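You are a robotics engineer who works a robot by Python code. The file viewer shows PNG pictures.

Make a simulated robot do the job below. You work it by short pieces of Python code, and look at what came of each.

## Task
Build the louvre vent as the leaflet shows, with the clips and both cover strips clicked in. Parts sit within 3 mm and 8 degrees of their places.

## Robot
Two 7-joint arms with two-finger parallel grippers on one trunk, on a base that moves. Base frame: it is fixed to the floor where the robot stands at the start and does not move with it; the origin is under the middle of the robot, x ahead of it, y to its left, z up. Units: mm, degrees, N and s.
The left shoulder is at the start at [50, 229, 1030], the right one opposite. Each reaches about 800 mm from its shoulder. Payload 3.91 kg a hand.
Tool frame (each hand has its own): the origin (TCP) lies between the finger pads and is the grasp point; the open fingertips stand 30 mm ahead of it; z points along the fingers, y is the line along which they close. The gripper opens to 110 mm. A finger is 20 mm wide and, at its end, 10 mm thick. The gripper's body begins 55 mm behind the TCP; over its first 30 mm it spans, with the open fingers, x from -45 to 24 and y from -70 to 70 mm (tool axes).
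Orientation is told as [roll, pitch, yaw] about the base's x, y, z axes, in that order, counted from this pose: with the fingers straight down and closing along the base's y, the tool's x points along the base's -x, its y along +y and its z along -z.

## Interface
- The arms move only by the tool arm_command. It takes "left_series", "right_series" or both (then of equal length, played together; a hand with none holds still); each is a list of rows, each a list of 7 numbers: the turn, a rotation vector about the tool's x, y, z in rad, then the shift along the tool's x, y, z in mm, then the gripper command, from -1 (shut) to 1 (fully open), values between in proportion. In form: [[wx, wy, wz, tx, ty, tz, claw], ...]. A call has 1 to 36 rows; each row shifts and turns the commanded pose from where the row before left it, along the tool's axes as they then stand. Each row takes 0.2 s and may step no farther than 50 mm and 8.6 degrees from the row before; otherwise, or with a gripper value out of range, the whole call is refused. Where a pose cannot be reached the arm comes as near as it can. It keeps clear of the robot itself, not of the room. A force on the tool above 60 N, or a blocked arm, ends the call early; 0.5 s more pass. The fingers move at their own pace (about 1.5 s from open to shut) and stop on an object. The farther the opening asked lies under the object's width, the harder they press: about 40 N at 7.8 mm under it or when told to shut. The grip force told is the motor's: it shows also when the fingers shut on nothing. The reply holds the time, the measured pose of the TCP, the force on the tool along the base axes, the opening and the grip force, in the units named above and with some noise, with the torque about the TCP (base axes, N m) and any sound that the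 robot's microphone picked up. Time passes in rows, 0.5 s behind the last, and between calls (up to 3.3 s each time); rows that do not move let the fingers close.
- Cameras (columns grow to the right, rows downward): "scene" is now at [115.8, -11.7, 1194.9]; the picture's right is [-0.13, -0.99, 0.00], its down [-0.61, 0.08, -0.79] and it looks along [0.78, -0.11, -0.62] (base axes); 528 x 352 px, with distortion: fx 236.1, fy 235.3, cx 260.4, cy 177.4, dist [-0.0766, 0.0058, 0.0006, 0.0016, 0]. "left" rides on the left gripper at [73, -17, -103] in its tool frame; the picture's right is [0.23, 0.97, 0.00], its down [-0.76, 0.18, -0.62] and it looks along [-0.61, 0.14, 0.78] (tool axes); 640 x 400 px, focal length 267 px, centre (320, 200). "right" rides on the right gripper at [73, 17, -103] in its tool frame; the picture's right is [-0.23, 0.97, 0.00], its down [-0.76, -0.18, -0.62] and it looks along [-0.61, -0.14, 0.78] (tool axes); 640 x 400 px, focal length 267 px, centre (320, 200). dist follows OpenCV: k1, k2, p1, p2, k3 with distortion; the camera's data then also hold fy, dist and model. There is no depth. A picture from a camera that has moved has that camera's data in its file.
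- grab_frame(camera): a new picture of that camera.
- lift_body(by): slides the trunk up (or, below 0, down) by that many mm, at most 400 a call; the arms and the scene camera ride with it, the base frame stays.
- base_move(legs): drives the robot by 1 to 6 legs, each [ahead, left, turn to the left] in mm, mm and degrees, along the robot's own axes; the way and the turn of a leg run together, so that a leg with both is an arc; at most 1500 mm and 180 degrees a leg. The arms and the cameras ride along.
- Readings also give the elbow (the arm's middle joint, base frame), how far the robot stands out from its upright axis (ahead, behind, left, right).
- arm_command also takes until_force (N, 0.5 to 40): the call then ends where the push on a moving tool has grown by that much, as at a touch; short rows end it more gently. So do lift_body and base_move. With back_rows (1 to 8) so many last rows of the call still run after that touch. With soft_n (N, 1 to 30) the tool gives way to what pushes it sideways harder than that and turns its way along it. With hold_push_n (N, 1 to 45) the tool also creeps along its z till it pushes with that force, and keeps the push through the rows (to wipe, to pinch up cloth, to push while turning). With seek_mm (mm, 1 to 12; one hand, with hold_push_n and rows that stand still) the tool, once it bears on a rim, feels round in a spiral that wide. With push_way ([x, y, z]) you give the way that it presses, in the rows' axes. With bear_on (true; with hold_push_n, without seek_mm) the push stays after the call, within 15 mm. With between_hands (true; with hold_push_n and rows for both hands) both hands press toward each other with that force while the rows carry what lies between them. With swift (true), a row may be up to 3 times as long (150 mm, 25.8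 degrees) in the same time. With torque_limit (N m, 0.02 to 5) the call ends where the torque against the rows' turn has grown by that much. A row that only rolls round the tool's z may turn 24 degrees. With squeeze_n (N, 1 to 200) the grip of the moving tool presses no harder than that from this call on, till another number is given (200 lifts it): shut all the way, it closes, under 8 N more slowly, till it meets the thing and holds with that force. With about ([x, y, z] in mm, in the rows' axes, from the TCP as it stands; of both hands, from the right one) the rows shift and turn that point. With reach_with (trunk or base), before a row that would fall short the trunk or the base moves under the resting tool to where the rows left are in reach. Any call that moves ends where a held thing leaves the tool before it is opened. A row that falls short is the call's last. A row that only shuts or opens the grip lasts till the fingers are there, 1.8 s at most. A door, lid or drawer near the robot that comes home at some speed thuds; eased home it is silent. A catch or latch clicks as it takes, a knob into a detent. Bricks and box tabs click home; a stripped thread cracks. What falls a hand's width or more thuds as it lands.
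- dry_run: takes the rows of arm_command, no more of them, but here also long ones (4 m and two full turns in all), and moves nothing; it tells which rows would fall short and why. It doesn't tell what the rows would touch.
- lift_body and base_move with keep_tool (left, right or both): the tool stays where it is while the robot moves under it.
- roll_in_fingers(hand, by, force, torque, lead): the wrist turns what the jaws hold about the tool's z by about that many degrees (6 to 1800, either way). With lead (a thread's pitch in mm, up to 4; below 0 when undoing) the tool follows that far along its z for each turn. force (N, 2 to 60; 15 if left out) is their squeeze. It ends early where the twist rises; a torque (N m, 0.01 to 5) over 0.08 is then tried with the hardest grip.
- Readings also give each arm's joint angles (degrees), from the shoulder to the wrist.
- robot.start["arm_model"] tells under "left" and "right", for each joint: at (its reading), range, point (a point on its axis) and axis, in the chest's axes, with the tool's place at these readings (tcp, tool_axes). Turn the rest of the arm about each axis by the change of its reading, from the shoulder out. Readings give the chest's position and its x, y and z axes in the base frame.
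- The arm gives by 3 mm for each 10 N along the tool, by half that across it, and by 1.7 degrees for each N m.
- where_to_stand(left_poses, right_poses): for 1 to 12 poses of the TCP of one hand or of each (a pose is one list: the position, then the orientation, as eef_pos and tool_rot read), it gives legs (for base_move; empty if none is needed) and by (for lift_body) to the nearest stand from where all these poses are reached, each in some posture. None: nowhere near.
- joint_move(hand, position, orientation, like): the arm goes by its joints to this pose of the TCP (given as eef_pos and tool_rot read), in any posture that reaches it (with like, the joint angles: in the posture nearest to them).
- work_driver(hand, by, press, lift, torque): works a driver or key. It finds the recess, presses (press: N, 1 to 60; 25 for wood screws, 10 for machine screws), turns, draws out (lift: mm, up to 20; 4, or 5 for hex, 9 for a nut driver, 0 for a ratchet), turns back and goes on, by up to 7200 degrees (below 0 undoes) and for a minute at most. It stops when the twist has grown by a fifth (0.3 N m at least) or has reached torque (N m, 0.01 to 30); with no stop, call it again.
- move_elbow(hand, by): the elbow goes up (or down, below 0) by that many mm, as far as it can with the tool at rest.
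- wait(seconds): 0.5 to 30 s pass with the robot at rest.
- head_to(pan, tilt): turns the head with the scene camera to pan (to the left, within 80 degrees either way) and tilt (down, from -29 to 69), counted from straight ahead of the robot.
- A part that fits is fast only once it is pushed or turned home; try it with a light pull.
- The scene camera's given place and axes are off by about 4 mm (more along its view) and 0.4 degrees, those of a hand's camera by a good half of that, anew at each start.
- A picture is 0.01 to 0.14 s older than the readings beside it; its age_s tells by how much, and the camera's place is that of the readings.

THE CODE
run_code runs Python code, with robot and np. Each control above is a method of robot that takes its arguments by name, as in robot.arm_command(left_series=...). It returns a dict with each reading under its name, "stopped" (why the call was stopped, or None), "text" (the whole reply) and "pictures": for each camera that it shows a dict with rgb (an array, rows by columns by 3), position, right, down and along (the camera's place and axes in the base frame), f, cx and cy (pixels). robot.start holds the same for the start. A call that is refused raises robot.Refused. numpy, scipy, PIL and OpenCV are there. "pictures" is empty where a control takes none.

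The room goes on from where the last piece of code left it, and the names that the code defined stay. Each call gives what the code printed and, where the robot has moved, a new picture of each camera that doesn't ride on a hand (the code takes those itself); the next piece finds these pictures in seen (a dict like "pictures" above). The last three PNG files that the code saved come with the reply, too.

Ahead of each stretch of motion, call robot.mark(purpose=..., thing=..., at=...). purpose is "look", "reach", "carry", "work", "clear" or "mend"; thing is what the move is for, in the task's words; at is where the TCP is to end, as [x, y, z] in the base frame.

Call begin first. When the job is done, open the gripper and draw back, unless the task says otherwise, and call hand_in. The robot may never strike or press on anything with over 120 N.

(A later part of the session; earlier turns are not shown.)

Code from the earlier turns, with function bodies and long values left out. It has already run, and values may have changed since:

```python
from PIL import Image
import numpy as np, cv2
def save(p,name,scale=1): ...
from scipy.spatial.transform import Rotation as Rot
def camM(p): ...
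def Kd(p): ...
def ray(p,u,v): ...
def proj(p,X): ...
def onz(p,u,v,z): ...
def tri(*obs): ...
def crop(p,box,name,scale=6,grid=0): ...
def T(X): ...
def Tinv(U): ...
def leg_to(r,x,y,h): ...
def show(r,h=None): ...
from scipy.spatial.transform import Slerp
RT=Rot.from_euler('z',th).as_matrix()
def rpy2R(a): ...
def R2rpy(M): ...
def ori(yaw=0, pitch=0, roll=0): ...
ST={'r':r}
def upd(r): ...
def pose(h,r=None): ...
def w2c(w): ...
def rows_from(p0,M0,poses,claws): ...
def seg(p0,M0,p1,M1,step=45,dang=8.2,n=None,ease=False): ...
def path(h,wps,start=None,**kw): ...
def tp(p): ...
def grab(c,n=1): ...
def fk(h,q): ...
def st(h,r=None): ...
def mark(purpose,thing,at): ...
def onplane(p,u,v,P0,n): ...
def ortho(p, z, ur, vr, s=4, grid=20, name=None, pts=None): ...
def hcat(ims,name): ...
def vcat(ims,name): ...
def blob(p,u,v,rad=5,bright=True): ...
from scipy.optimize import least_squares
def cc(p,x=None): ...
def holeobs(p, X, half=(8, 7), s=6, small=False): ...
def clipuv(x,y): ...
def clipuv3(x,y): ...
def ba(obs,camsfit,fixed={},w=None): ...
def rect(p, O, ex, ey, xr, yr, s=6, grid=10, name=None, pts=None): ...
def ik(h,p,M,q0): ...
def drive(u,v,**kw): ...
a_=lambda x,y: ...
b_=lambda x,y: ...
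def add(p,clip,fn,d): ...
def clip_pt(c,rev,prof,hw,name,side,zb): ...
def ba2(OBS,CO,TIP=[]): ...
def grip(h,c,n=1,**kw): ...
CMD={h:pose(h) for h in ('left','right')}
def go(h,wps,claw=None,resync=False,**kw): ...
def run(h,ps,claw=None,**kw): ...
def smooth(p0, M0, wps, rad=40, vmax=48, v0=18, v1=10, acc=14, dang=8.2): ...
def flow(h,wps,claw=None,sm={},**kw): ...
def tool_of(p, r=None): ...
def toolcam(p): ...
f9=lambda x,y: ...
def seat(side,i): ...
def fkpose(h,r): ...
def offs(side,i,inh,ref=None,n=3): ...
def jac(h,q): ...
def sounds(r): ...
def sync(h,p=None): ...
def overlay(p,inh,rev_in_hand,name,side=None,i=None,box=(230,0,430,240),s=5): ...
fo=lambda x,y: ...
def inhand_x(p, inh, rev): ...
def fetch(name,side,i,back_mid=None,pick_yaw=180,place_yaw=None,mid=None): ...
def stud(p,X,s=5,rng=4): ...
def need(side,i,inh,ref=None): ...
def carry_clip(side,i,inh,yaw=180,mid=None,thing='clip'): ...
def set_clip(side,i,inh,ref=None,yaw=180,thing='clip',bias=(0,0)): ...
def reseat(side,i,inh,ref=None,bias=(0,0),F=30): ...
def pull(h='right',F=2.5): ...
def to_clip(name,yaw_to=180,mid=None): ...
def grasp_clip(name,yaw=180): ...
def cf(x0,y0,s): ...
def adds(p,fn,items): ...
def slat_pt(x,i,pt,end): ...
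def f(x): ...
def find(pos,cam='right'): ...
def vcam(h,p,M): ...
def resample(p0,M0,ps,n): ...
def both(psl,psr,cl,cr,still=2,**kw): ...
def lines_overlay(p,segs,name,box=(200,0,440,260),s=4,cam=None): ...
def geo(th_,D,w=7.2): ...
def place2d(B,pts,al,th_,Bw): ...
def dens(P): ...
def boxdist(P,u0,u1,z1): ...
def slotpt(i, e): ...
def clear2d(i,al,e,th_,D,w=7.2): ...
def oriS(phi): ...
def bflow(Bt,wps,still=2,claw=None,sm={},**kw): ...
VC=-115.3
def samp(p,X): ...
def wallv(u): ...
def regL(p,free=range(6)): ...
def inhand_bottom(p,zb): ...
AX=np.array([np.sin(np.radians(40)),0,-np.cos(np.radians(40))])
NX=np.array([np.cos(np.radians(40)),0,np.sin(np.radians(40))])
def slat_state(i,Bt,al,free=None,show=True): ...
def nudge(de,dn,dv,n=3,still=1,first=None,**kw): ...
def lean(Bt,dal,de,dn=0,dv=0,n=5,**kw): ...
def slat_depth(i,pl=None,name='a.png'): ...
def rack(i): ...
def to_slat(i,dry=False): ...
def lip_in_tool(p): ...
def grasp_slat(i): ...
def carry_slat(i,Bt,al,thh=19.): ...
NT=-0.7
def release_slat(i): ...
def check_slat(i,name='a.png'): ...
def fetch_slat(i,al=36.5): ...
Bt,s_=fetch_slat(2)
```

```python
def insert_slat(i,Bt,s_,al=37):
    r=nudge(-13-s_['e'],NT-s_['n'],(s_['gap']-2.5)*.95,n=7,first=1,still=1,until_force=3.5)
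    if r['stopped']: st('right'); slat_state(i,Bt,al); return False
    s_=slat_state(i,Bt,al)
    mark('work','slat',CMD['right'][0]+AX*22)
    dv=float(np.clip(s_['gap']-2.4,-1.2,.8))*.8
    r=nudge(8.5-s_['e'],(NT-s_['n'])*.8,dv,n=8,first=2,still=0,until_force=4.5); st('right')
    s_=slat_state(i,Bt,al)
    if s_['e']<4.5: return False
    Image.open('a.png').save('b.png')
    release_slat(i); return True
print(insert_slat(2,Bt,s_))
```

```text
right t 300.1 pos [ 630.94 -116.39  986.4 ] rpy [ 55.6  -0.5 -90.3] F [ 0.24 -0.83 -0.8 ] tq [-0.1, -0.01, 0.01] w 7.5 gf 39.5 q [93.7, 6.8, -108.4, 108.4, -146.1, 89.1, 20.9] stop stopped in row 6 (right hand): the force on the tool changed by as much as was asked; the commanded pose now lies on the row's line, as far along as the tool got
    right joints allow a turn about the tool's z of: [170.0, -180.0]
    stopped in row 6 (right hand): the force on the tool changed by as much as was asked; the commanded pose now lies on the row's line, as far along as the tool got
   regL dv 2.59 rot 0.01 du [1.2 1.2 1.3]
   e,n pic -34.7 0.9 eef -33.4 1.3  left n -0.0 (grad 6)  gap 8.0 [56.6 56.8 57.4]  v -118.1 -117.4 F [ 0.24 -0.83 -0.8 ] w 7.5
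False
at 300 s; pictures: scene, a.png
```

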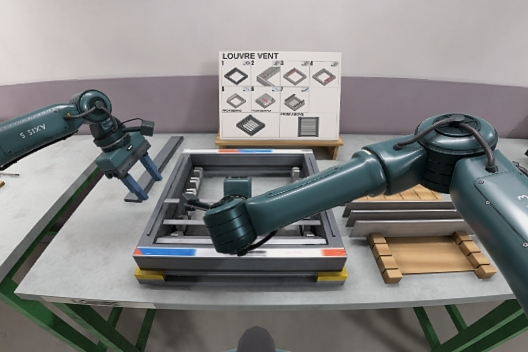

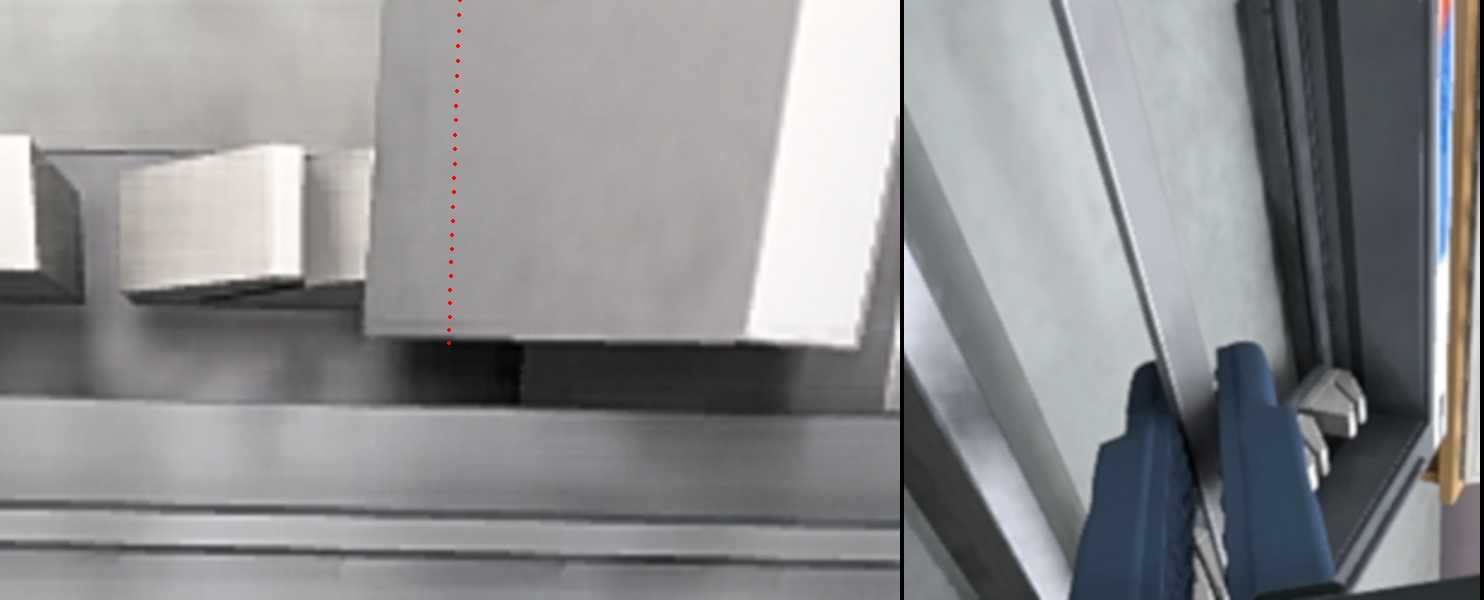

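```python
pl=grab('left',4); pr=grab('right',3); sc=grab('scene',4); cL=regL(pl,free=range(3,6))
crop(pl,(280,0,480,100),'a.png',7,10); crop(sc,(140,160,350,260),'b.png',7,10)
```

```text
regL dv 2.59 rot -0.0 du [1.2 1.2 1.3]
at 300 s; pictures: a.png, b.png
```

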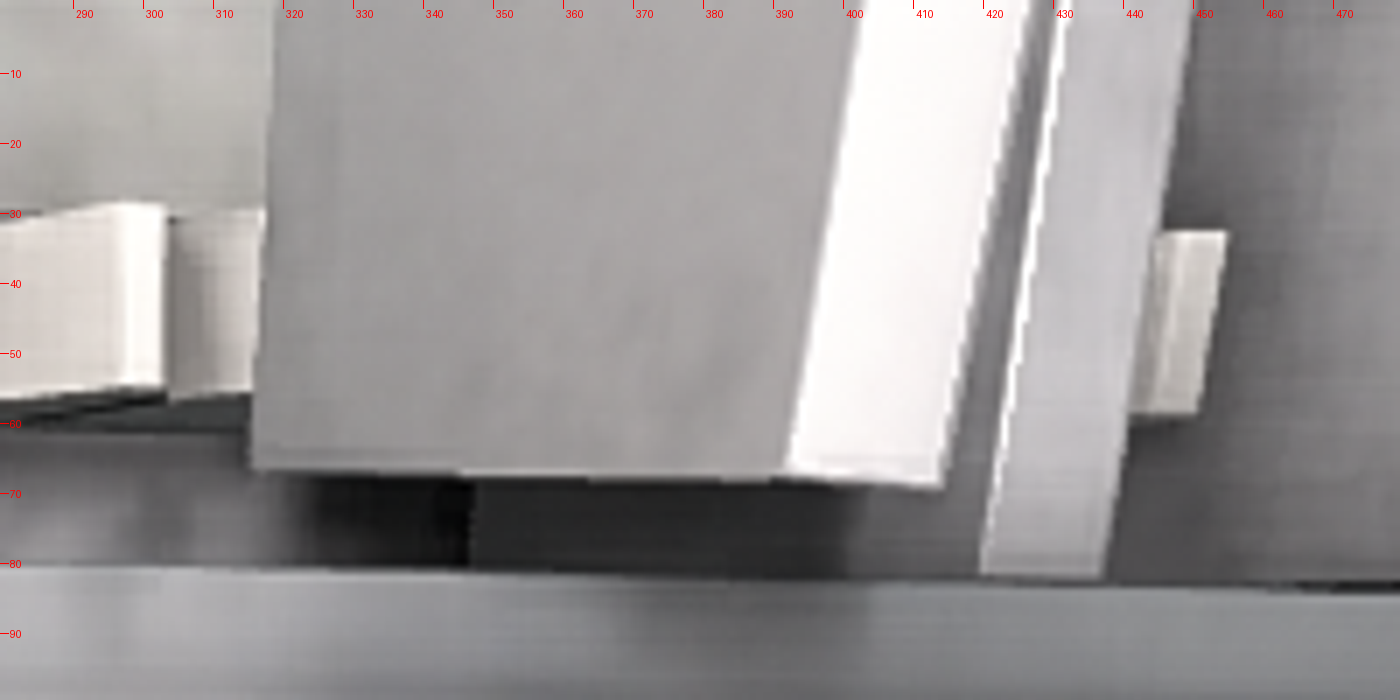

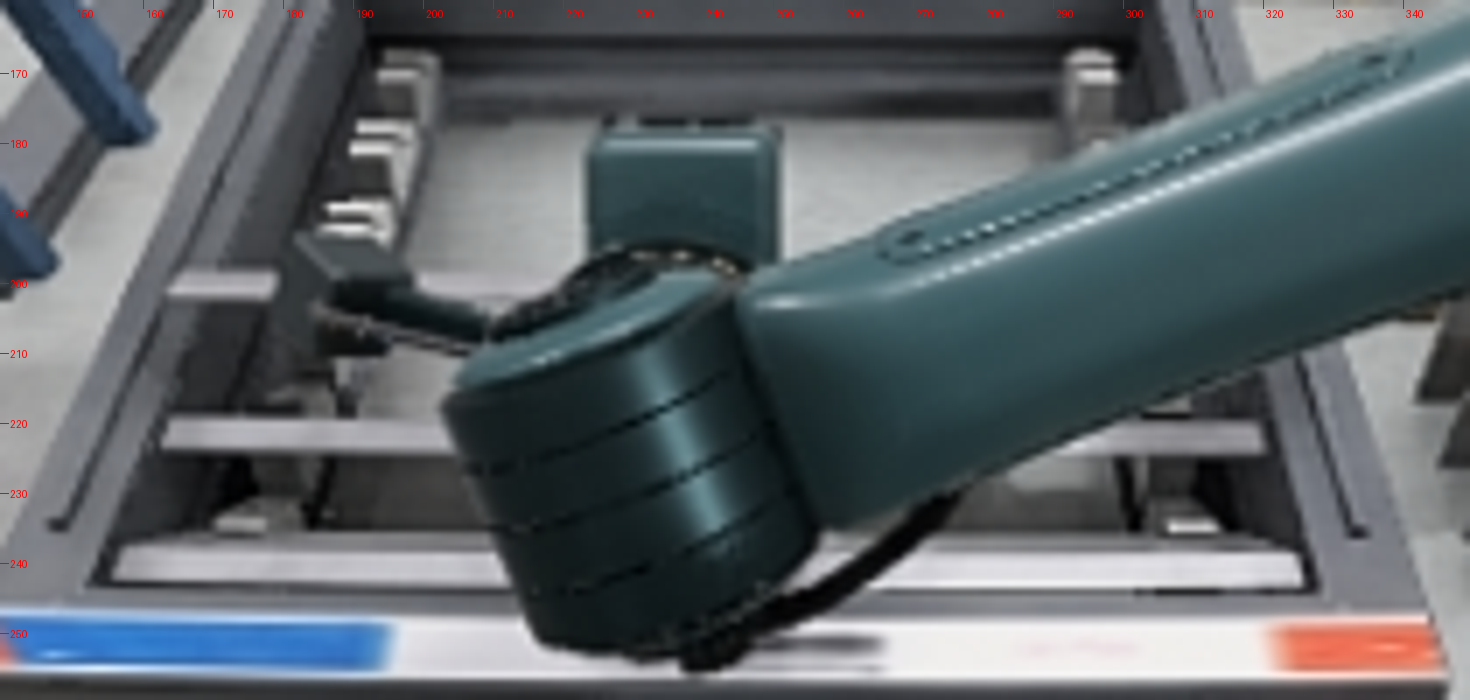

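```python
fc=cf(280,0,7)
def slat_tool(psi,dx,dz,thh,x,pt):
    t=np.radians(thh); up=np.array([np.sin(t),-np.cos(t)]); nn=np.array([-np.cos(t),-np.sin(t)]); k=np.array([4.3,11.5])
    yz={'k':k,'b':k-62.7*up,'t':k+8.76*nn+7.09*up,'B':k-62.7*up+nn}[pt]
    P=np.array([x,yz[0],yz[1]-14]); return Rot.from_euler('y',psi,degrees=True).apply(P)+[dx,0,14+dz]
def fit_inhand(cL,pr,corners,lines,thh=18):
    q,M=tool_of(pr); q=(q+pose('right')[0])/2
    def f(x):
        psi,dx,dz,dy,th_=x; res=[]
        W=lambda xx,pt:q+M@(slat_tool(psi,dx,dz,th_,xx,pt)+[0,dy,0])
        for pt,uv in corners.items(): res+=list((proj(cL,W(178,pt))[0]-uv)/.4)
        for pt,uv in lines.items():
            a,b=proj(cL,[W(178,pt),W(120,pt)]); d=(b-a)/np.linalg.norm(b-a); res.append((d[0]*(uv[1]-a[1])-d[1]*(uv[0]-a[0]))/.4)
        return np.r_[res,dx/2,dz/1.5,dy/1.0,(th_-thh)/.7]
    s=least_squares(f,[0,0,0,0,thh]); psi,dx,dz,dy,th_=s.x
    print('psi,dx,dz,dy,th',s.x,'rms',np.sqrt(np.mean(s.fun**2)))
    for xx in (178,0,-178):
        X=q+M@(slat_tool(psi,dx,dz,th_,xx,'B')+[0,dy,0]); s0=np.array([slotpt(2,0)[0],0,slotpt(2,0)[1]])
        K=q+M@(slat_tool(psi,dx,dz,th_,xx,'k')+[0,dy,0])
        print(xx,'edge',X,'e,n',round((X-s0)@AX,1),round((X-s0)@NX,1),'bend',K)
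    return s.x
xi=fit_inhand(cL,pr,dict(b=fc(251,468),k=fc(786,480),t=fc(943,489)),dict(b=fc(275,0),k=fc(861,0),t=fc(1030,0)))
```

```text
psi,dx,dz,dy,th [-3.76 -0.65 -0.15  0.17 17.18] rms 1.1242612688721572
178 edge [690.91  55.65 926.28] e,n -21.2 5.0 bend [652.83  60.2  975.89]
0 edge [ 680.28 -121.85  934.4 ] e,n -34.3 2.1 bend [ 642.2  -117.3   984.02]
-178 edge [ 669.65 -299.35  942.53] e,n -47.3 -0.8 bend [ 631.57 -294.79  992.14]
at 300 s; pictures: none, as the robot has not moved
```

```python
psi,dx,dz,dy,th_=xi
Bt=slat_tool(psi,dx,dz,th_,0,'B')+[0,dy,0]; print(Bt)
sync('right',pr); p0,M0=CMD['right']; B0=p0+M0@Bt
M1=oriS(55.3)@Rot.from_euler('y',-psi,degrees=True).as_matrix()
hb=slotpt(2,-53); B1=np.array([hb[0],VC,hb[1]])+NX*NT
mark('mend','slat',B1-M1@Bt)
sl=Slerp([0,1],Rot.from_matrix([M0,M1])); ps=[]
for a,b,c_ in [(.25,0,0),(.55,.3,.2),(.85,.7,.6),(1,1,1),(1,1,1),(1,1,1)]:
    M=sl(b).as_matrix(); d=B1-B0; B=B0+AX*(d@AX)*a+(d-AX*(d@AX))*c_; ps.append((B-M@Bt,M))
r=run('right',ps); st('right')
s_=slat_state(2,Bt,38)
crop(s_['pl'],(320,0,520,100),'b.png',7,10)
```

```text
[ -4.4  -15.01  70.84]
   err [-1.64  0.84 -0.69] [ 0.43  0.09 -0.11]
right t 301.4 pos [ 614.65 -114.76  999.  ] rpy [ 55.3   2.7 -87.1] F [-0.38 -0.18 -1.  ] tq [0.02, 0.02, -0.01] w 7.5 gf 39.8 q [94.5, 9.5, -106.8, 113.6, -146.8, 87.7, 21.8] stop None
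    right joints allow a turn about the tool's z of: [170.0, -180.0]
   regL dv 2.55 rot 0.02 du [1.3 1.2 1.2]
   e,n pic -53.2 -2.4 eef -53.5 -2.5  left n -1.3 (grad 67)  gap 1.8 [63. 63. 63.]  v -113.3 -114.2 F [-0.38 -0.18 -1.  ] w 7.5
at 301 s; pictures: scene, a.png, b.png
```

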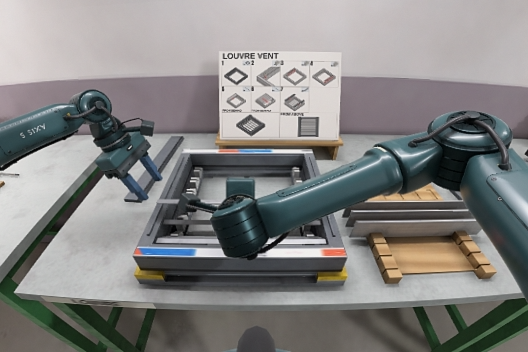

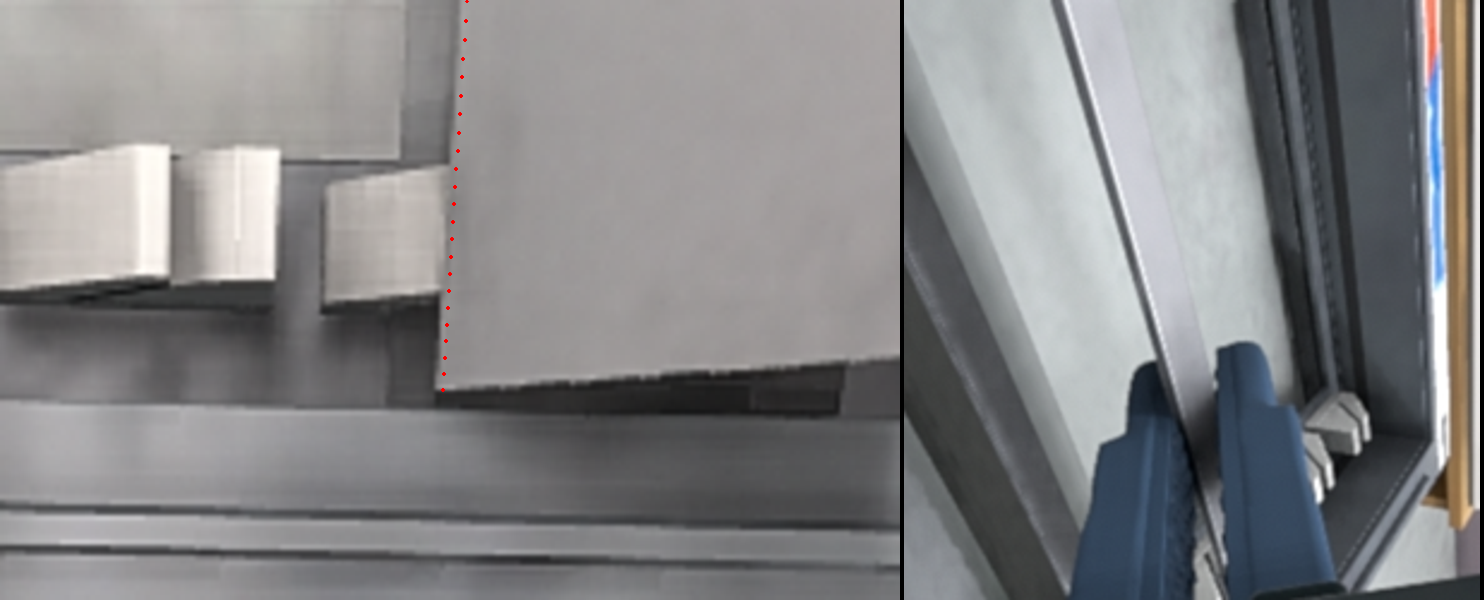

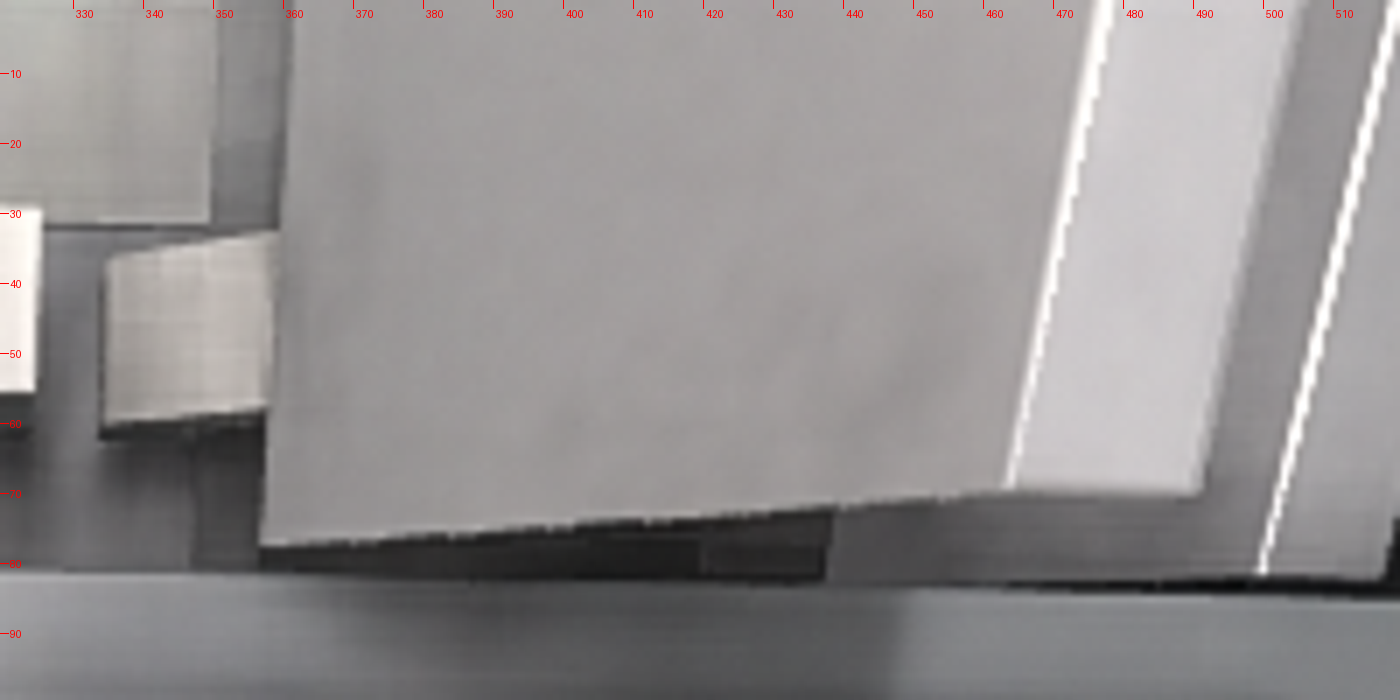

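```python
def insert_slat(i,Bt,s_,al=37):
    if not 1.2<s_['gap']<2.7:
        r=nudge(-50-s_['e'],NT-s_['n'],(s_['gap']-1.9)*.75,n=2,still=1,until_force=2.5)
        s_=slat_state(i,Bt,al)
        if r['stopped']: st('right'); return False
    dv=0 if 1.1<s_['gap']<2.7 else (s_['gap']-1.9)*.6
    r=nudge(-13-s_['e'],(NT-s_['n'])*.9,dv,n=9,first=1 if dv else 4,still=1,until_force=2.2)
    if r['stopped']: st('right'); slat_state(i,Bt,al); return False
    s_=slat_state(i,Bt,al)
    mark('work','slat',CMD['right'][0]+AX*22)
    dv=float(np.clip(s_['gap']-2.2,-1.2,.8))*.6
    r=nudge(8.5-s_['e'],(NT-s_['n'])*.8,dv,n=8,first=2,still=0,until_force=4.5); st('right')
    s_=slat_state(i,Bt,al)
    if s_['e']<4.5: return False
    Image.open('a.png').save('b.png')
    release_slat(i); return True
mark('carry','slat',CMD['right'][0]+AX*40)
print(insert_slat(2,Bt,s_,38))
```

```text
err [ 0.73 -1.45 -0.2 ] [ 0.43  0.09 -0.11]
   regL dv 2.61 rot 0.01 du [1.3 1.2 1.4]
   e,n pic -13.1 0.1 eef -12.0 1.2  left n 0.4 (grad 43)  gap 2.5 [62.1 62.3 62.5]  v -115.4 -116.4 F [-0.54 -0.34 -1.1 ] w 7.5
   err [-0.43 -0.4  -0.07] [ 0.33  0.08 -0.11]
right t 305.9 pos [ 655.75 -115.84  952.9 ] rpy [ 55.3   2.6 -87.1] F [ 1.14  0.23 -1.9 ] tq [-0.03, 0.0, 0.03] w 7.5 gf 40.0 q [89.7, 8.7, -110.9, 103.8, -152.3, 79.6, 20.6] stop None
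    right joints allow a turn about the tool's z of: [170.0, -230.0]
   regL dv 2.59 rot 0.01 du [1.2 1.1 1.3]
   e,n pic 9.1 -1.4 eef 8.2 -0.7  left n -7.9 (grad 13)  gap 2.7 [63.3 61.9 62. ]  v -114.3 -115.3 F [ 1.14  0.23 -1.9 ] w 7.5
   err [-0.47 -2.12  2.15] [ 0.33  0.08 -0.01]
right t 308.2 pos [ 619.32 -120.44  979.7 ] rpy [ 55.3   2.6 -87. ] F [-0.01 -0.32 -0.2 ] tq [-0.02, -0.0, -0.03] w 13.5 gf 0.1 q [92.2, 9.9, -108.6, 112.6, -149.9, 86.6, 22.2] stop None
    right joints allow a turn about the tool's z of: [170.0, -160.0]
   regL dv 2.61 rot 0.01 du [1.1 1.2 1.2]
True
at 308 s; pictures: scene, b.png, a.png
```

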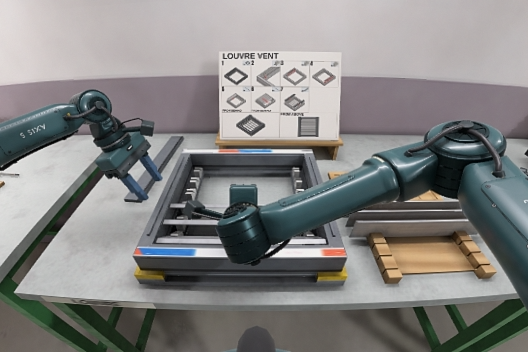

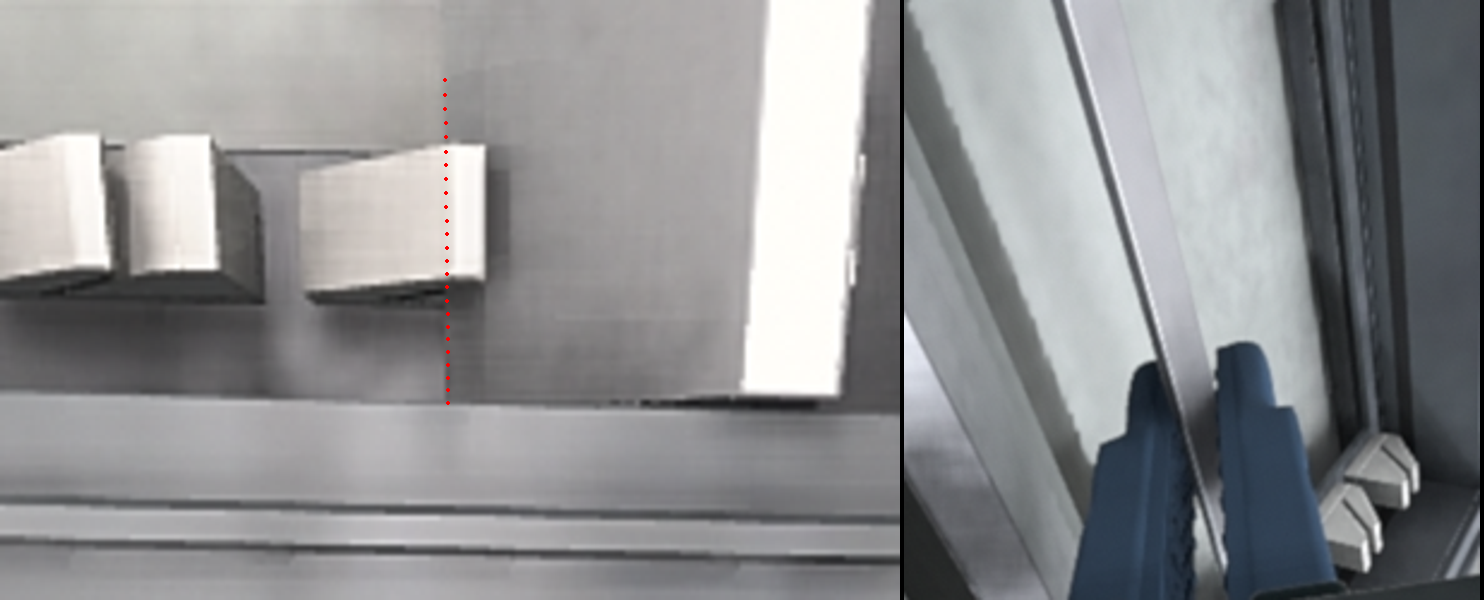

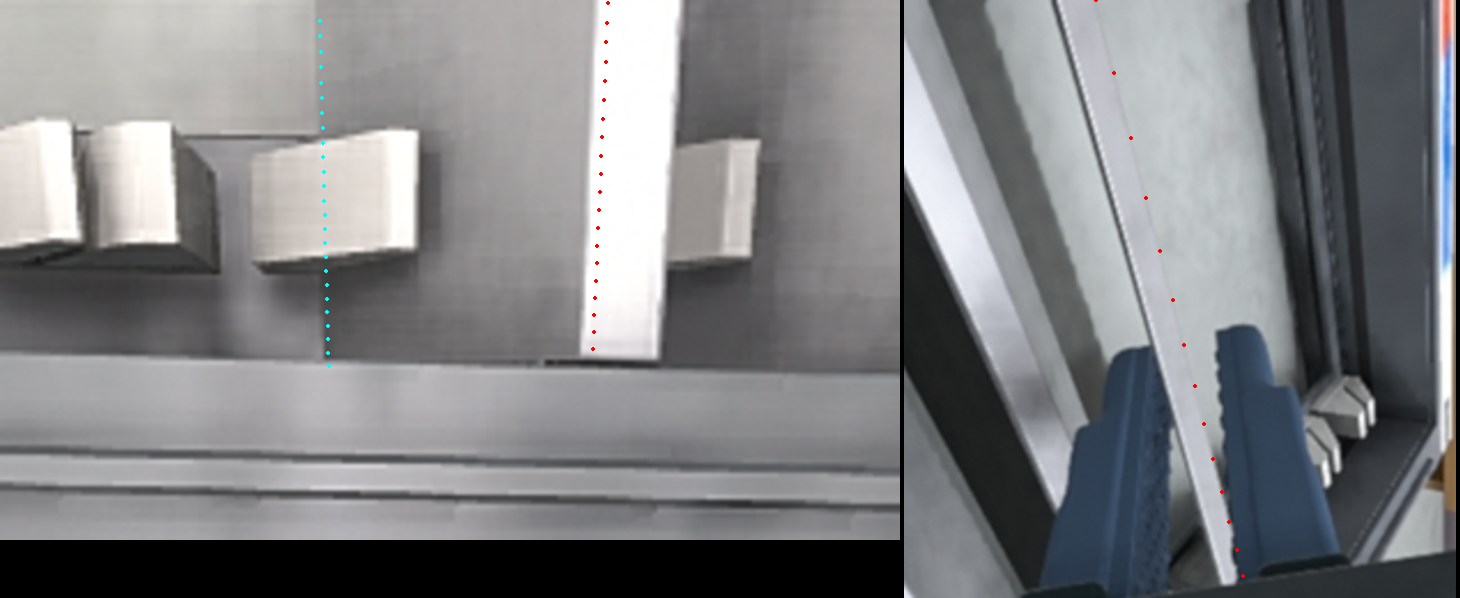

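```python
def dry_in(de=70):
    p0,M0=CMD['right']; ps=[(p0+AX*de*k/10,M0) for k in range(1,11)]
    return robot.dry_run(right_series=rows_from(p0,M0,ps,[-1]*10))['text']
Bt,s_=fetch_slat(3,al=36)
print(dry_in())
```

```text
err [ 1.09  1.61 -1.37] [ 0.03 -0.1   0.29]
right t 311.5 pos [ 622.44 -558.3   931.4 ] rpy [ 19.7   0.1 -89.9] F [-0.38  0.13  1.  ] tq [0.0, 0.0, 0.01] w 22.5 gf 0.1 q [93.9, 76.5, -106.7, 104.2, -102.6, 60.0, -58.5] stop None
    right joints allow a turn about the tool's z of: [230.0, -110.0]
   grasp corr [-2.1   0.3  -0.21] lip 4.600000000000007 [2.1  0.42 0.21]
   err [ 1.2   0.75 -1.04] [ 0.13 -0.1   0.19]
right t 312.5 pos [ 622.74 -561.05  932.  ] rpy [ 19.7   0.2 -90. ] F [ 0.11  0.6  -0.6 ] tq [0.05, 0.03, -0.04] w 7.6 gf 40.6 q [93.9, 76.6, -106.7, 104.0, -102.4, 60.0, -58.9] stop None
    right joints allow a turn about the tool's z of: [230.0, -110.0]
   Bt [  0.73 -15.95  71.88]
   err [ 1.19 -0.29 -0.16] [-0.12  0.3  -0.01]
right t 316.4 pos [ 667.12 -116.36 1007.4 ] rpy [ 54.7   0.  -90.1] F [-0.09  0.35 -0.9 ] tq [-0.01, 0.03, -0.01] w 7.5 gf 40.3 q [95.7, 8.1, -106.3, 102.7, -142.9, 83.4, 15.3] stop None
    right joints allow a turn about the tool's z of: [180.0, -200.0]
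   bottom y [-17.1 -17.  -16.9 -17.2 -17.2]
   regL dv 2.56 rot -0.0 du [1.2 1.3]
   e,n pic -58.9 -0.1 eef -58.5 1.8  left n 8.2 (grad 88)  gap 3.0 [61.5 61.7 61.7]  v -113.7 -115.7 F [-0.09  0.35 -0.9 ] w 7.5
every row is in reach
at 316 s; pictures: scene, a.png
```

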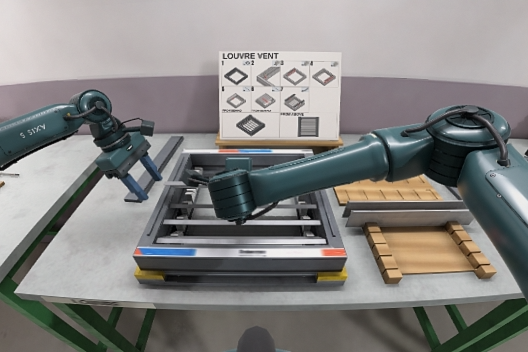

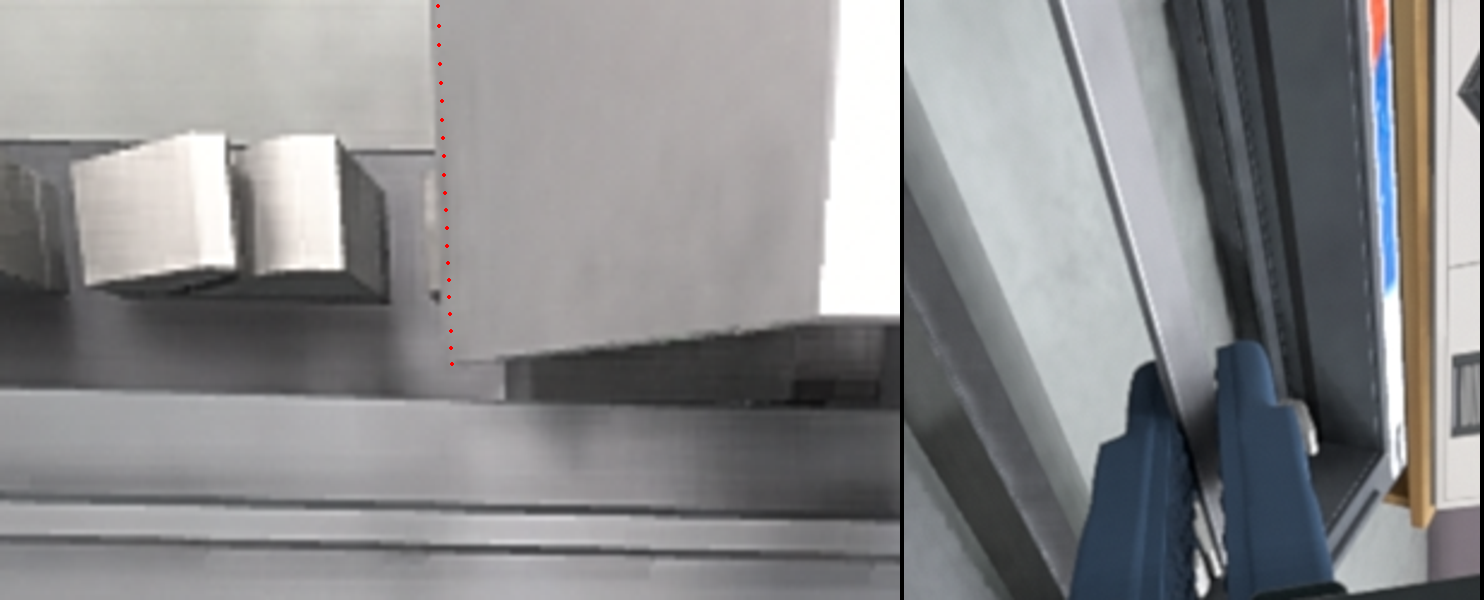

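```python
def slat_state(i,Bt,al,free=None,show=True):
    pr=grab('right',2); pl=grab('left',2); q,M=tool_of(pr); qe,Me=pose('right')
    Bp=q+M@Bt; Be=qe+Me@Bt; B=(Bp+Be)/2
    c=regL(pl,free=range(i+1,6) if free is None else free)
    a=np.radians(al); up=np.array([-np.sin(a),0,np.cos(a)]); nb=np.array([np.cos(a),0,np.sin(a)])
    ends=[]
    for s_ in (6,12,18,24,30,36,42,48,54):
        P0=B+nb+up*s_
        vmax=c['position'][1]+(wallv(P0[0])-c['position'][1])*(c['position'][2]-P0[2])/(c['position'][2]-941.5)
        v=np.arange(54,min(70,vmax-.4),.1)
        g=np.mean([samp(c,np.stack([np.full_like(v,P0[0]+d*up[0]),v,np.full_like(v,P0[2]+d*up[2])],1)) for d in (-1.5,0,1.5)],0)
        gr=-np.gradient(g); k=gr.argmax()
        if gr[k]*10>20 and k<len(v)-3: ends.append(v[k])
    vend=np.median(ends) if ends else np.nan
    s0=np.array([slotpt(i,0)[0],0,slotpt(i,0)[1]])
    f=lambda X:((X-s0)@AX,(X-s0)@NX)
    gap=wallv(B[0])-vend if ends else 1.0
    print('   e,n pic %.1f %.1f eef %.1f %.1f'%(f(Bp)+f(Be)),' gap %.1f'%gap,np.round(ends,1),' v',round(Bp[1],1),round(Be[1],1),'F',RT.T@np.array(ST['r']['right_force']),'w',ST['r']['right_width'])
    if show:
        u0=int(proj(c,[B[0],50,B[2]])[0][0]); u0=int(np.clip(u0,90,550))
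        a_=lines_overlay(pl,[((B+nb)*[1,0,1]+[0,20,0],(B+nb)*[1,0,1]+[0,wallv(B[0])-gap,0],'red')],None,box=(u0-90,0,u0+90,120),s=5,cam=c)
        b_=Image.fromarray(pr['rgb']).crop((200,0,440,250)).resize((576,600),Image.BICUBIC)
        hcat([a_,b_],'a.png')
    return dict(e=f(B)[0],n=f(B)[1],gap=gap,pr=pr,pl=pl,B=B)
s_=slat_state(3,Bt,37)
NT=-0.5
print(insert_slat(3,Bt,s_,37))
```

```text
regL dv 2.56 rot -0.0 du [1.2 1.3]
   e,n pic -58.9 -0.1 eef -58.5 1.8  gap 2.7 [61.5 61.6 61.8 62.  62.  62.3 62.3 62.4 62.5]  v -113.7 -115.7 F [-0.09  0.35 -0.9 ] w 7.5
   err [ 1.83 -1.25 -1.76] [-0.12  0.3   0.09]
   regL dv 2.59 rot -0.01 du [1.2 1.2]
   e,n pic -47.6 -0.3 eef -48.2 -0.1  gap 2.1 [62.  62.3 62.2 62.6 62.7 62.6 62.6 62.8 62.9]  v -116.1 -116.0 F [-0.91  0.43 -2.5 ] w 7.5
   err [ 0.78 -1.11 -1.24] [-0.12  0.3  -0.01]
   regL dv 2.58 rot 0.01 du [1.1 1.2]
   e,n pic -15.4 -1.1 eef -14.3 -0.9  gap 1.7 [62.  62.3 62.9 62.5 62.9 62.7 62.9 62.9 63.1]  v -115.1 -115.9 F [ 1.11 -1.35 -1.6 ] w 7.5
   err [ 2.07 -0.67 -2.  ] [-0.12  0.3  -0.01]
right t 321.6 pos [ 710.07 -116.4   953.5 ] rpy [ 54.7   0.  -90.1] F [-0.59  0.42 -1.6 ] tq [0.01, 0.06, -0.01] w 7.5 gf 40.3 q [89.8, 6.0, -110.1, 91.2, -148.1, 74.8, 14.2] stop None
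    right joints allow a turn about the tool's z of: [170.0, -210.0]
   regL dv 2.63 rot 0.01 du [1.3 1.4]
   e,n pic 10.8 -1.9 eef 10.4 0.0  gap 1.6 [62.3 62.6 62.9 63.1 63.1 63.1]  v -116.1 -115.8 F [-0.59  0.42 -1.6 ] w 7.5
   err [ 1.73  0.01 -0.73] [-0.12  0.3   0.09]
right t 323.8 pos [ 673.4  -115.72  979.6 ] rpy [ 54.7   0.  -90. ] F [-0.88 -1.28  0.6 ] tq [0.0, 0.01, -0.03] w 13.4 gf 0.0 q [92.5, 7.3, -108.2, 100.2, -146.2, 81.6, 16.2] stop None
    right joints allow a turn about the tool's z of: [170.0, -180.0]
   regL dv 2.54 rot -0.0 du [1.2 1.3]
True
at 324 s; pictures: scene, b.png, a.png
```

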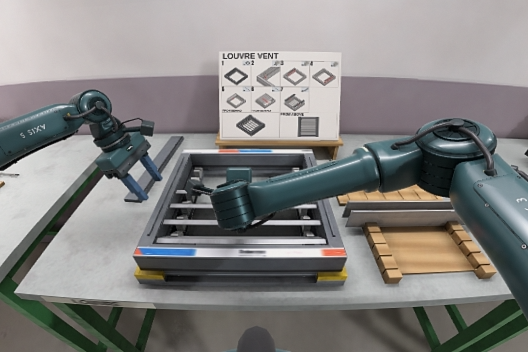

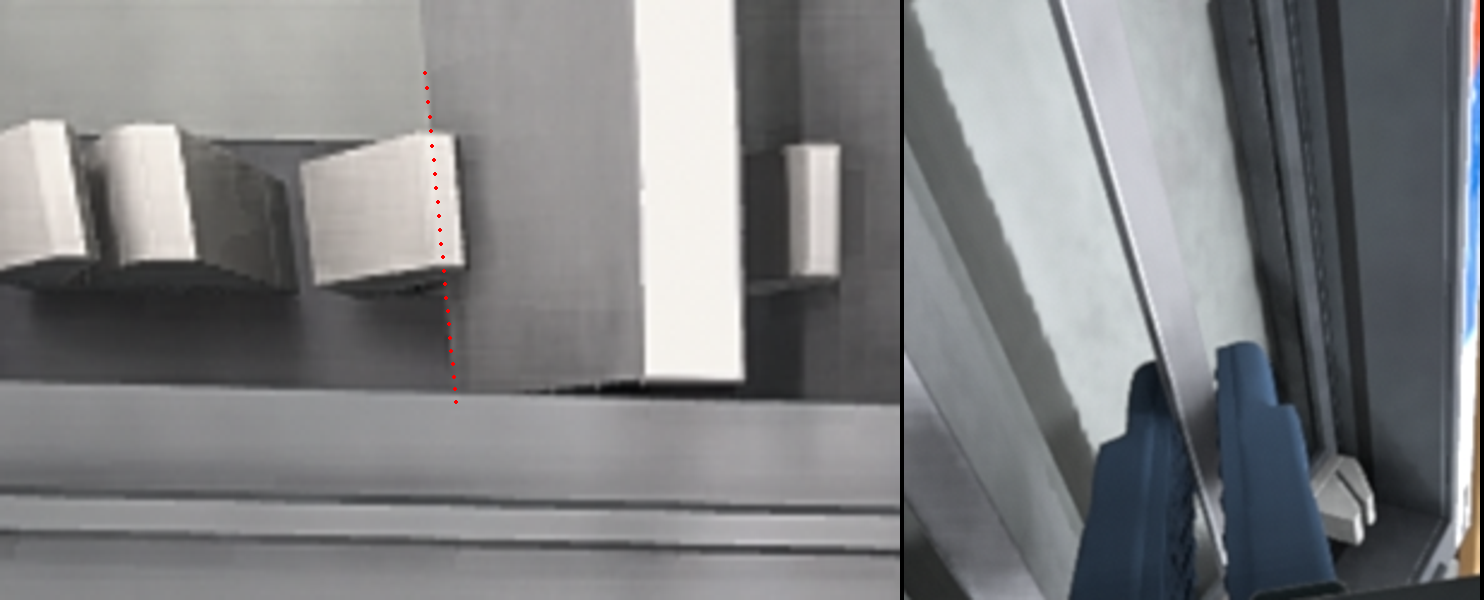

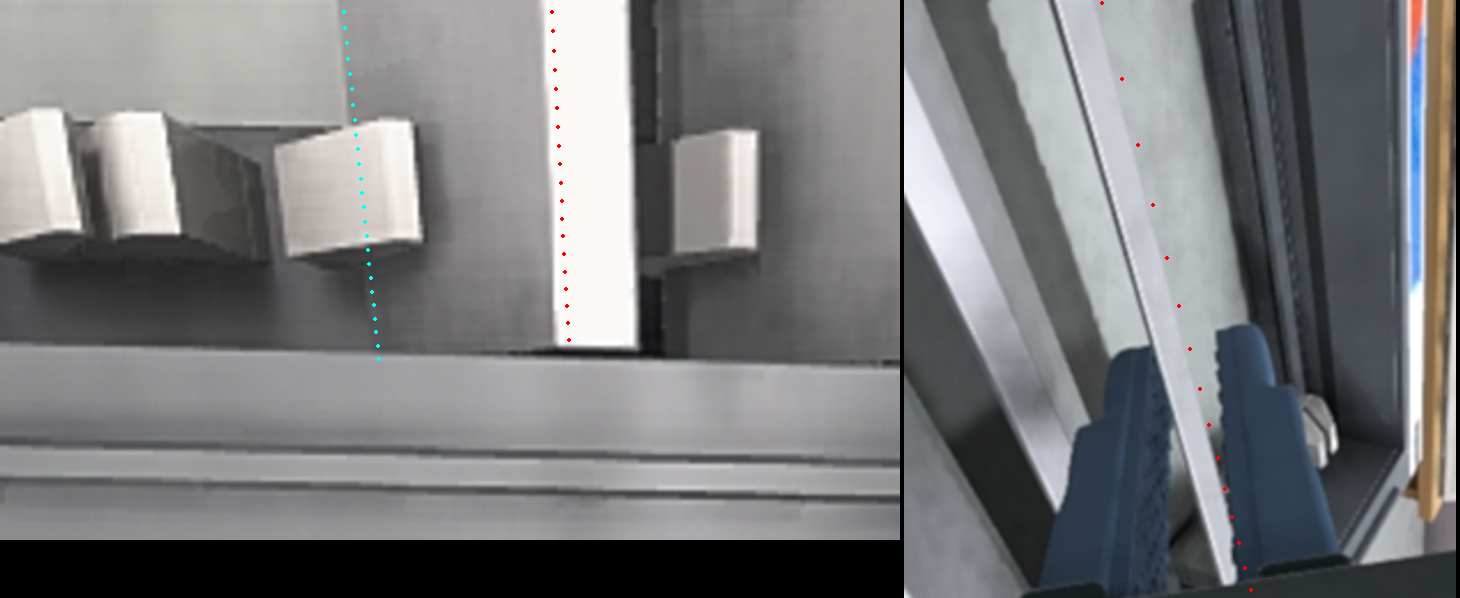

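```python
Bt,s_=fetch_slat(4,al=36)
print(dry_in())
```

```text
err [-3.97  0.14 -4.47] [ 0.33 -0.1  -0.21]
right t 327.0 pos [ 651.48 -559.88  928.3 ] rpy [ 19.7   0.4 -90.4] F [0.13 0.06 0.5 ] tq [0.01, -0.03, 0.02] w 22.3 gf 0.0 q [96.9, 71.2, -110.4, 97.4, -99.1, 58.4, -60.1] stop None
    right joints allow a turn about the tool's z of: [230.0, -110.0]
   grasp corr [ 0.    5.35 -1.22] lip 9.650000000000013 [ 0.16 -5.11  1.22]
   err [-4.11  0.75 -3.52] [ 0.33 -0.1  -0.11]
right t 327.9 pos [ 655.5  -559.29  931.9 ] rpy [ 19.7   0.4 -90.3] F [ 1.06 -0.59 -0.3 ] tq [-0.0, -0.01, 0.06] w 7.3 gf 39.8 q [97.1, 70.6, -110.1, 96.5, -98.6, 58.8, -60.7] stop None
    right joints allow a turn about the tool's z of: [230.0, -110.0]
   Bt [ -0.69 -14.9   71.29]
   err [1.19 2.41 0.68] [-0.02 -0.    0.19]
right t 332.0 pos [ 719.61 -112.25 1007.9 ] rpy [ 55.    0.1 -89.9] F [-0.42 -0.59 -1.  ] tq [0.0, 0.03, 0.0] w 7.3 gf 39.8 q [93.7, 6.5, -106.2, 91.0, -143.7, 75.6, 9.5] stop None
    right joints allow a turn about the tool's z of: [180.0, -210.0]
   bottom y [-17.2 -17.1 -16.9 -17.1 -16.9]
   regL dv 2.54 rot 0.01 du [1.4]
   e,n pic -59.0 1.3 eef -59.1 2.7  gap -2.2 [66.7 66.8 66.8 66.3]  v -112.6 -112.8 F [-0.42 -0.59 -1.  ] w 7.3
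every row is in reach
at 332 s; pictures: scene, a.png
```

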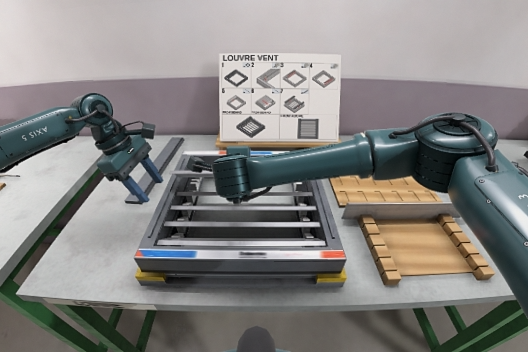

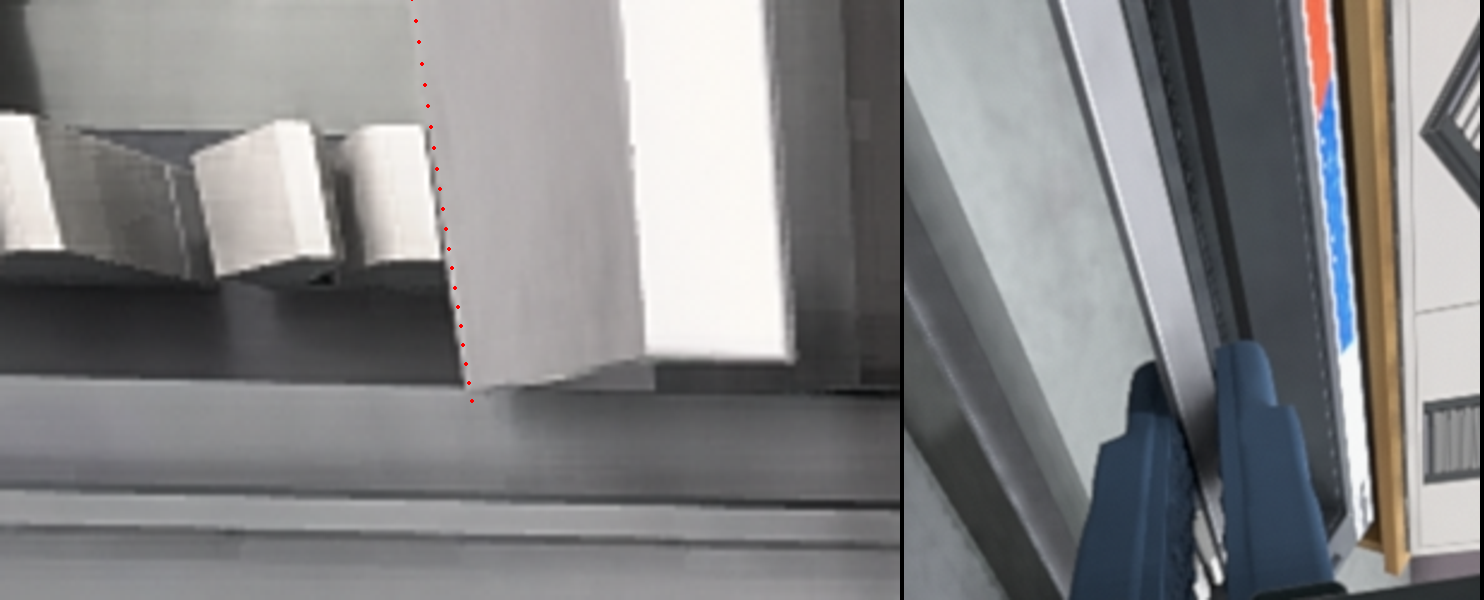

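```python
import inspect
print(s_)
print(Bt)
print(pose('right'), CMD['right'])
```

```text
{'e': np.float64(-59.06010898329691), 'n': np.float64(1.9973740319183384), 'gap': np.float64(-2.1754941245918076), 'pr': {'position': array([ 643.35,  -39.1 , 1079.4 ]), 'right': array([ 0.56, -0.23,  0.8 ]), 'down': array([-0.61, -0.76,  0.21]), 'along': array([ 0.56, -0.61, -0.56]), 'f': 266.9, 'cx': 320.0, 'cy': 200.0, 'age_s': 0.017, 'rgb': array([[[142, 145, 150],
        [141, 144, 149],
        [137, 140, 146],
        ...,
        [232, 230, 227],
        [232, 230, 227],
        [232, 229, 226]],

       [[151, 154, 159],
        [142, 145, 150],
        [138, 141, 146],
        ...,
        [215, 212, 210],
        [209, 206, 204],
        [205, 202, 199]],

       [[181, 183, 188],
        [153, 155, 161],
        [137, 140, 146],
        ...,
        [191, 187, 184],
        [187, 183, 181],
        [186, 182, 180]],

       ...,

       [[114, 116, 120],
        [115, 117, 121],
        [115, 117, 122],
        ...,
        [ 68,  79,  81],
        [ 68,  80,  82],
        [ 68,  81,  82]],

       [[115, 116, 121],
        [116, 117, 122],
        [115, 117, 122],
        ...,
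        [ 69,  80,  82],
        [ 69,  81,  82],
        [ 69,  81,  82]],

       [[115, 115, 120],
        [116, 116, 121],
        [116, 117, 122],
        ...,
        [ 69,  80,  82],
        [ 68,  80,  82],
        [ 68,  80,  81]]], shape=(400, 640, 3), dtype=uint8), 'cam': 'right', 'id': 181}, 'pl': {'position': array([ 692.7 ,   76.88, 1120.4 ]), 'right': array([-1.  , -0.02,  0.01]), 'down': array([-0.02,  0.94,  0.35]), 'along': array([-0.01,  0.35, -0.94]), 'f': 266.9, 'cx': 320.0, 'cy': 200.0, 'age_s': 0.039, 'rgb': array([[[ 65,  66,  68],
        [ 66,  67,  69],
        [ 65,  67,  68],
        ...,
        [194, 184, 172],
        [201, 191, 180],
        [206, 196, 184]],

       [[ 67,  68,  69],
        [ 67,  68,  70],
        [ 67,  68,  70],
        ...,
        [108, 103,  95],
        [ 91,  86,  78],
        [ 63,  59,  50]],

       [[ 66,  69,  69],
        [ 68,  70,  71],
        [ 68,  69,  71],
        ...,
        [ 27,  27,  22],
        [ 25,  26,  21],
        [ 24,  27,  21]],

       ...,

       [[ 74,  98, 101],
        [ 74,  99, 101],
        [ 73,  99, 100],
        ...,
        [124, 118, 106],
        [124, 117, 105],
        [124, 118, 105]],

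       [[ 75,  98, 101],
        [ 74,  98, 100],
        [ 74,  98, 101],
        ...,
        [123, 116, 105],
        [123, 117, 105],
        [124, 118, 105]],

       [[ 74,  97, 100],
        [ 75,  98, 101],
        [ 74,  97, 100],
        ...,
        [123, 116, 106],
        [124, 117, 106],
        [124, 117, 106]]], shape=(400, 640, 3), dtype=uint8), 'cam': 'left', 'id': 182}, 'B': array([ 768.27, -112.69,  953.33])}
[ -0.69 -16.1   71.29]
(array([ 719.61, -112.25, 1007.9 ]), array([[-0.  ,  0.57,  0.82],
       [ 1.  , -0.  ,  0.  ],
       [ 0.  ,  0.82, -0.57]])) (array([ 718.41, -114.65, 1007.22]), array([[ 0.  ,  0.57,  0.82],
       [ 1.  , -0.  , -0.  ],
       [ 0.  ,  0.82, -0.57]]))
at 332 s; pictures: none, as the robot has not moved
```

```python
mark('carry','slat',CMD['right'][0]+AX*68+[0,-3,0])
r=nudge(-53-s_['e'],NT-s_['n'],-3.0,n=2,still=1,until_force=2.5); st('right')
s_=slat_state(4,Bt,37)
```

```text
err [ 2.27 -0.34  1.22] [-0.02 -0.    0.19]
right t 332.8 pos [ 722.66 -118.   1002.2 ] rpy [ 55.    0.1 -89.9] F [ 0.89  0.11 -1.4 ] tq [0.02, 0.03, 0.0] w 7.3 gf 39.9 q [93.3, 7.1, -106.6, 90.9, -144.2, 74.9, 9.5] stop None
    right joints allow a turn about the tool's z of: [180.0, -210.0]
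   regL dv 2.61 rot 0.03 du [1.4]
   e,n pic -53.7 0.1 eef -52.8 1.4  gap 3.5 [60.8 60.9 61.1 61.1 61.2 61.3 61.3 61.3 60.5]  v -117.3 -118.5 F [ 0.89  0.11 -1.4 ] w 7.3
at 333 s; pictures: scene, a.png
```

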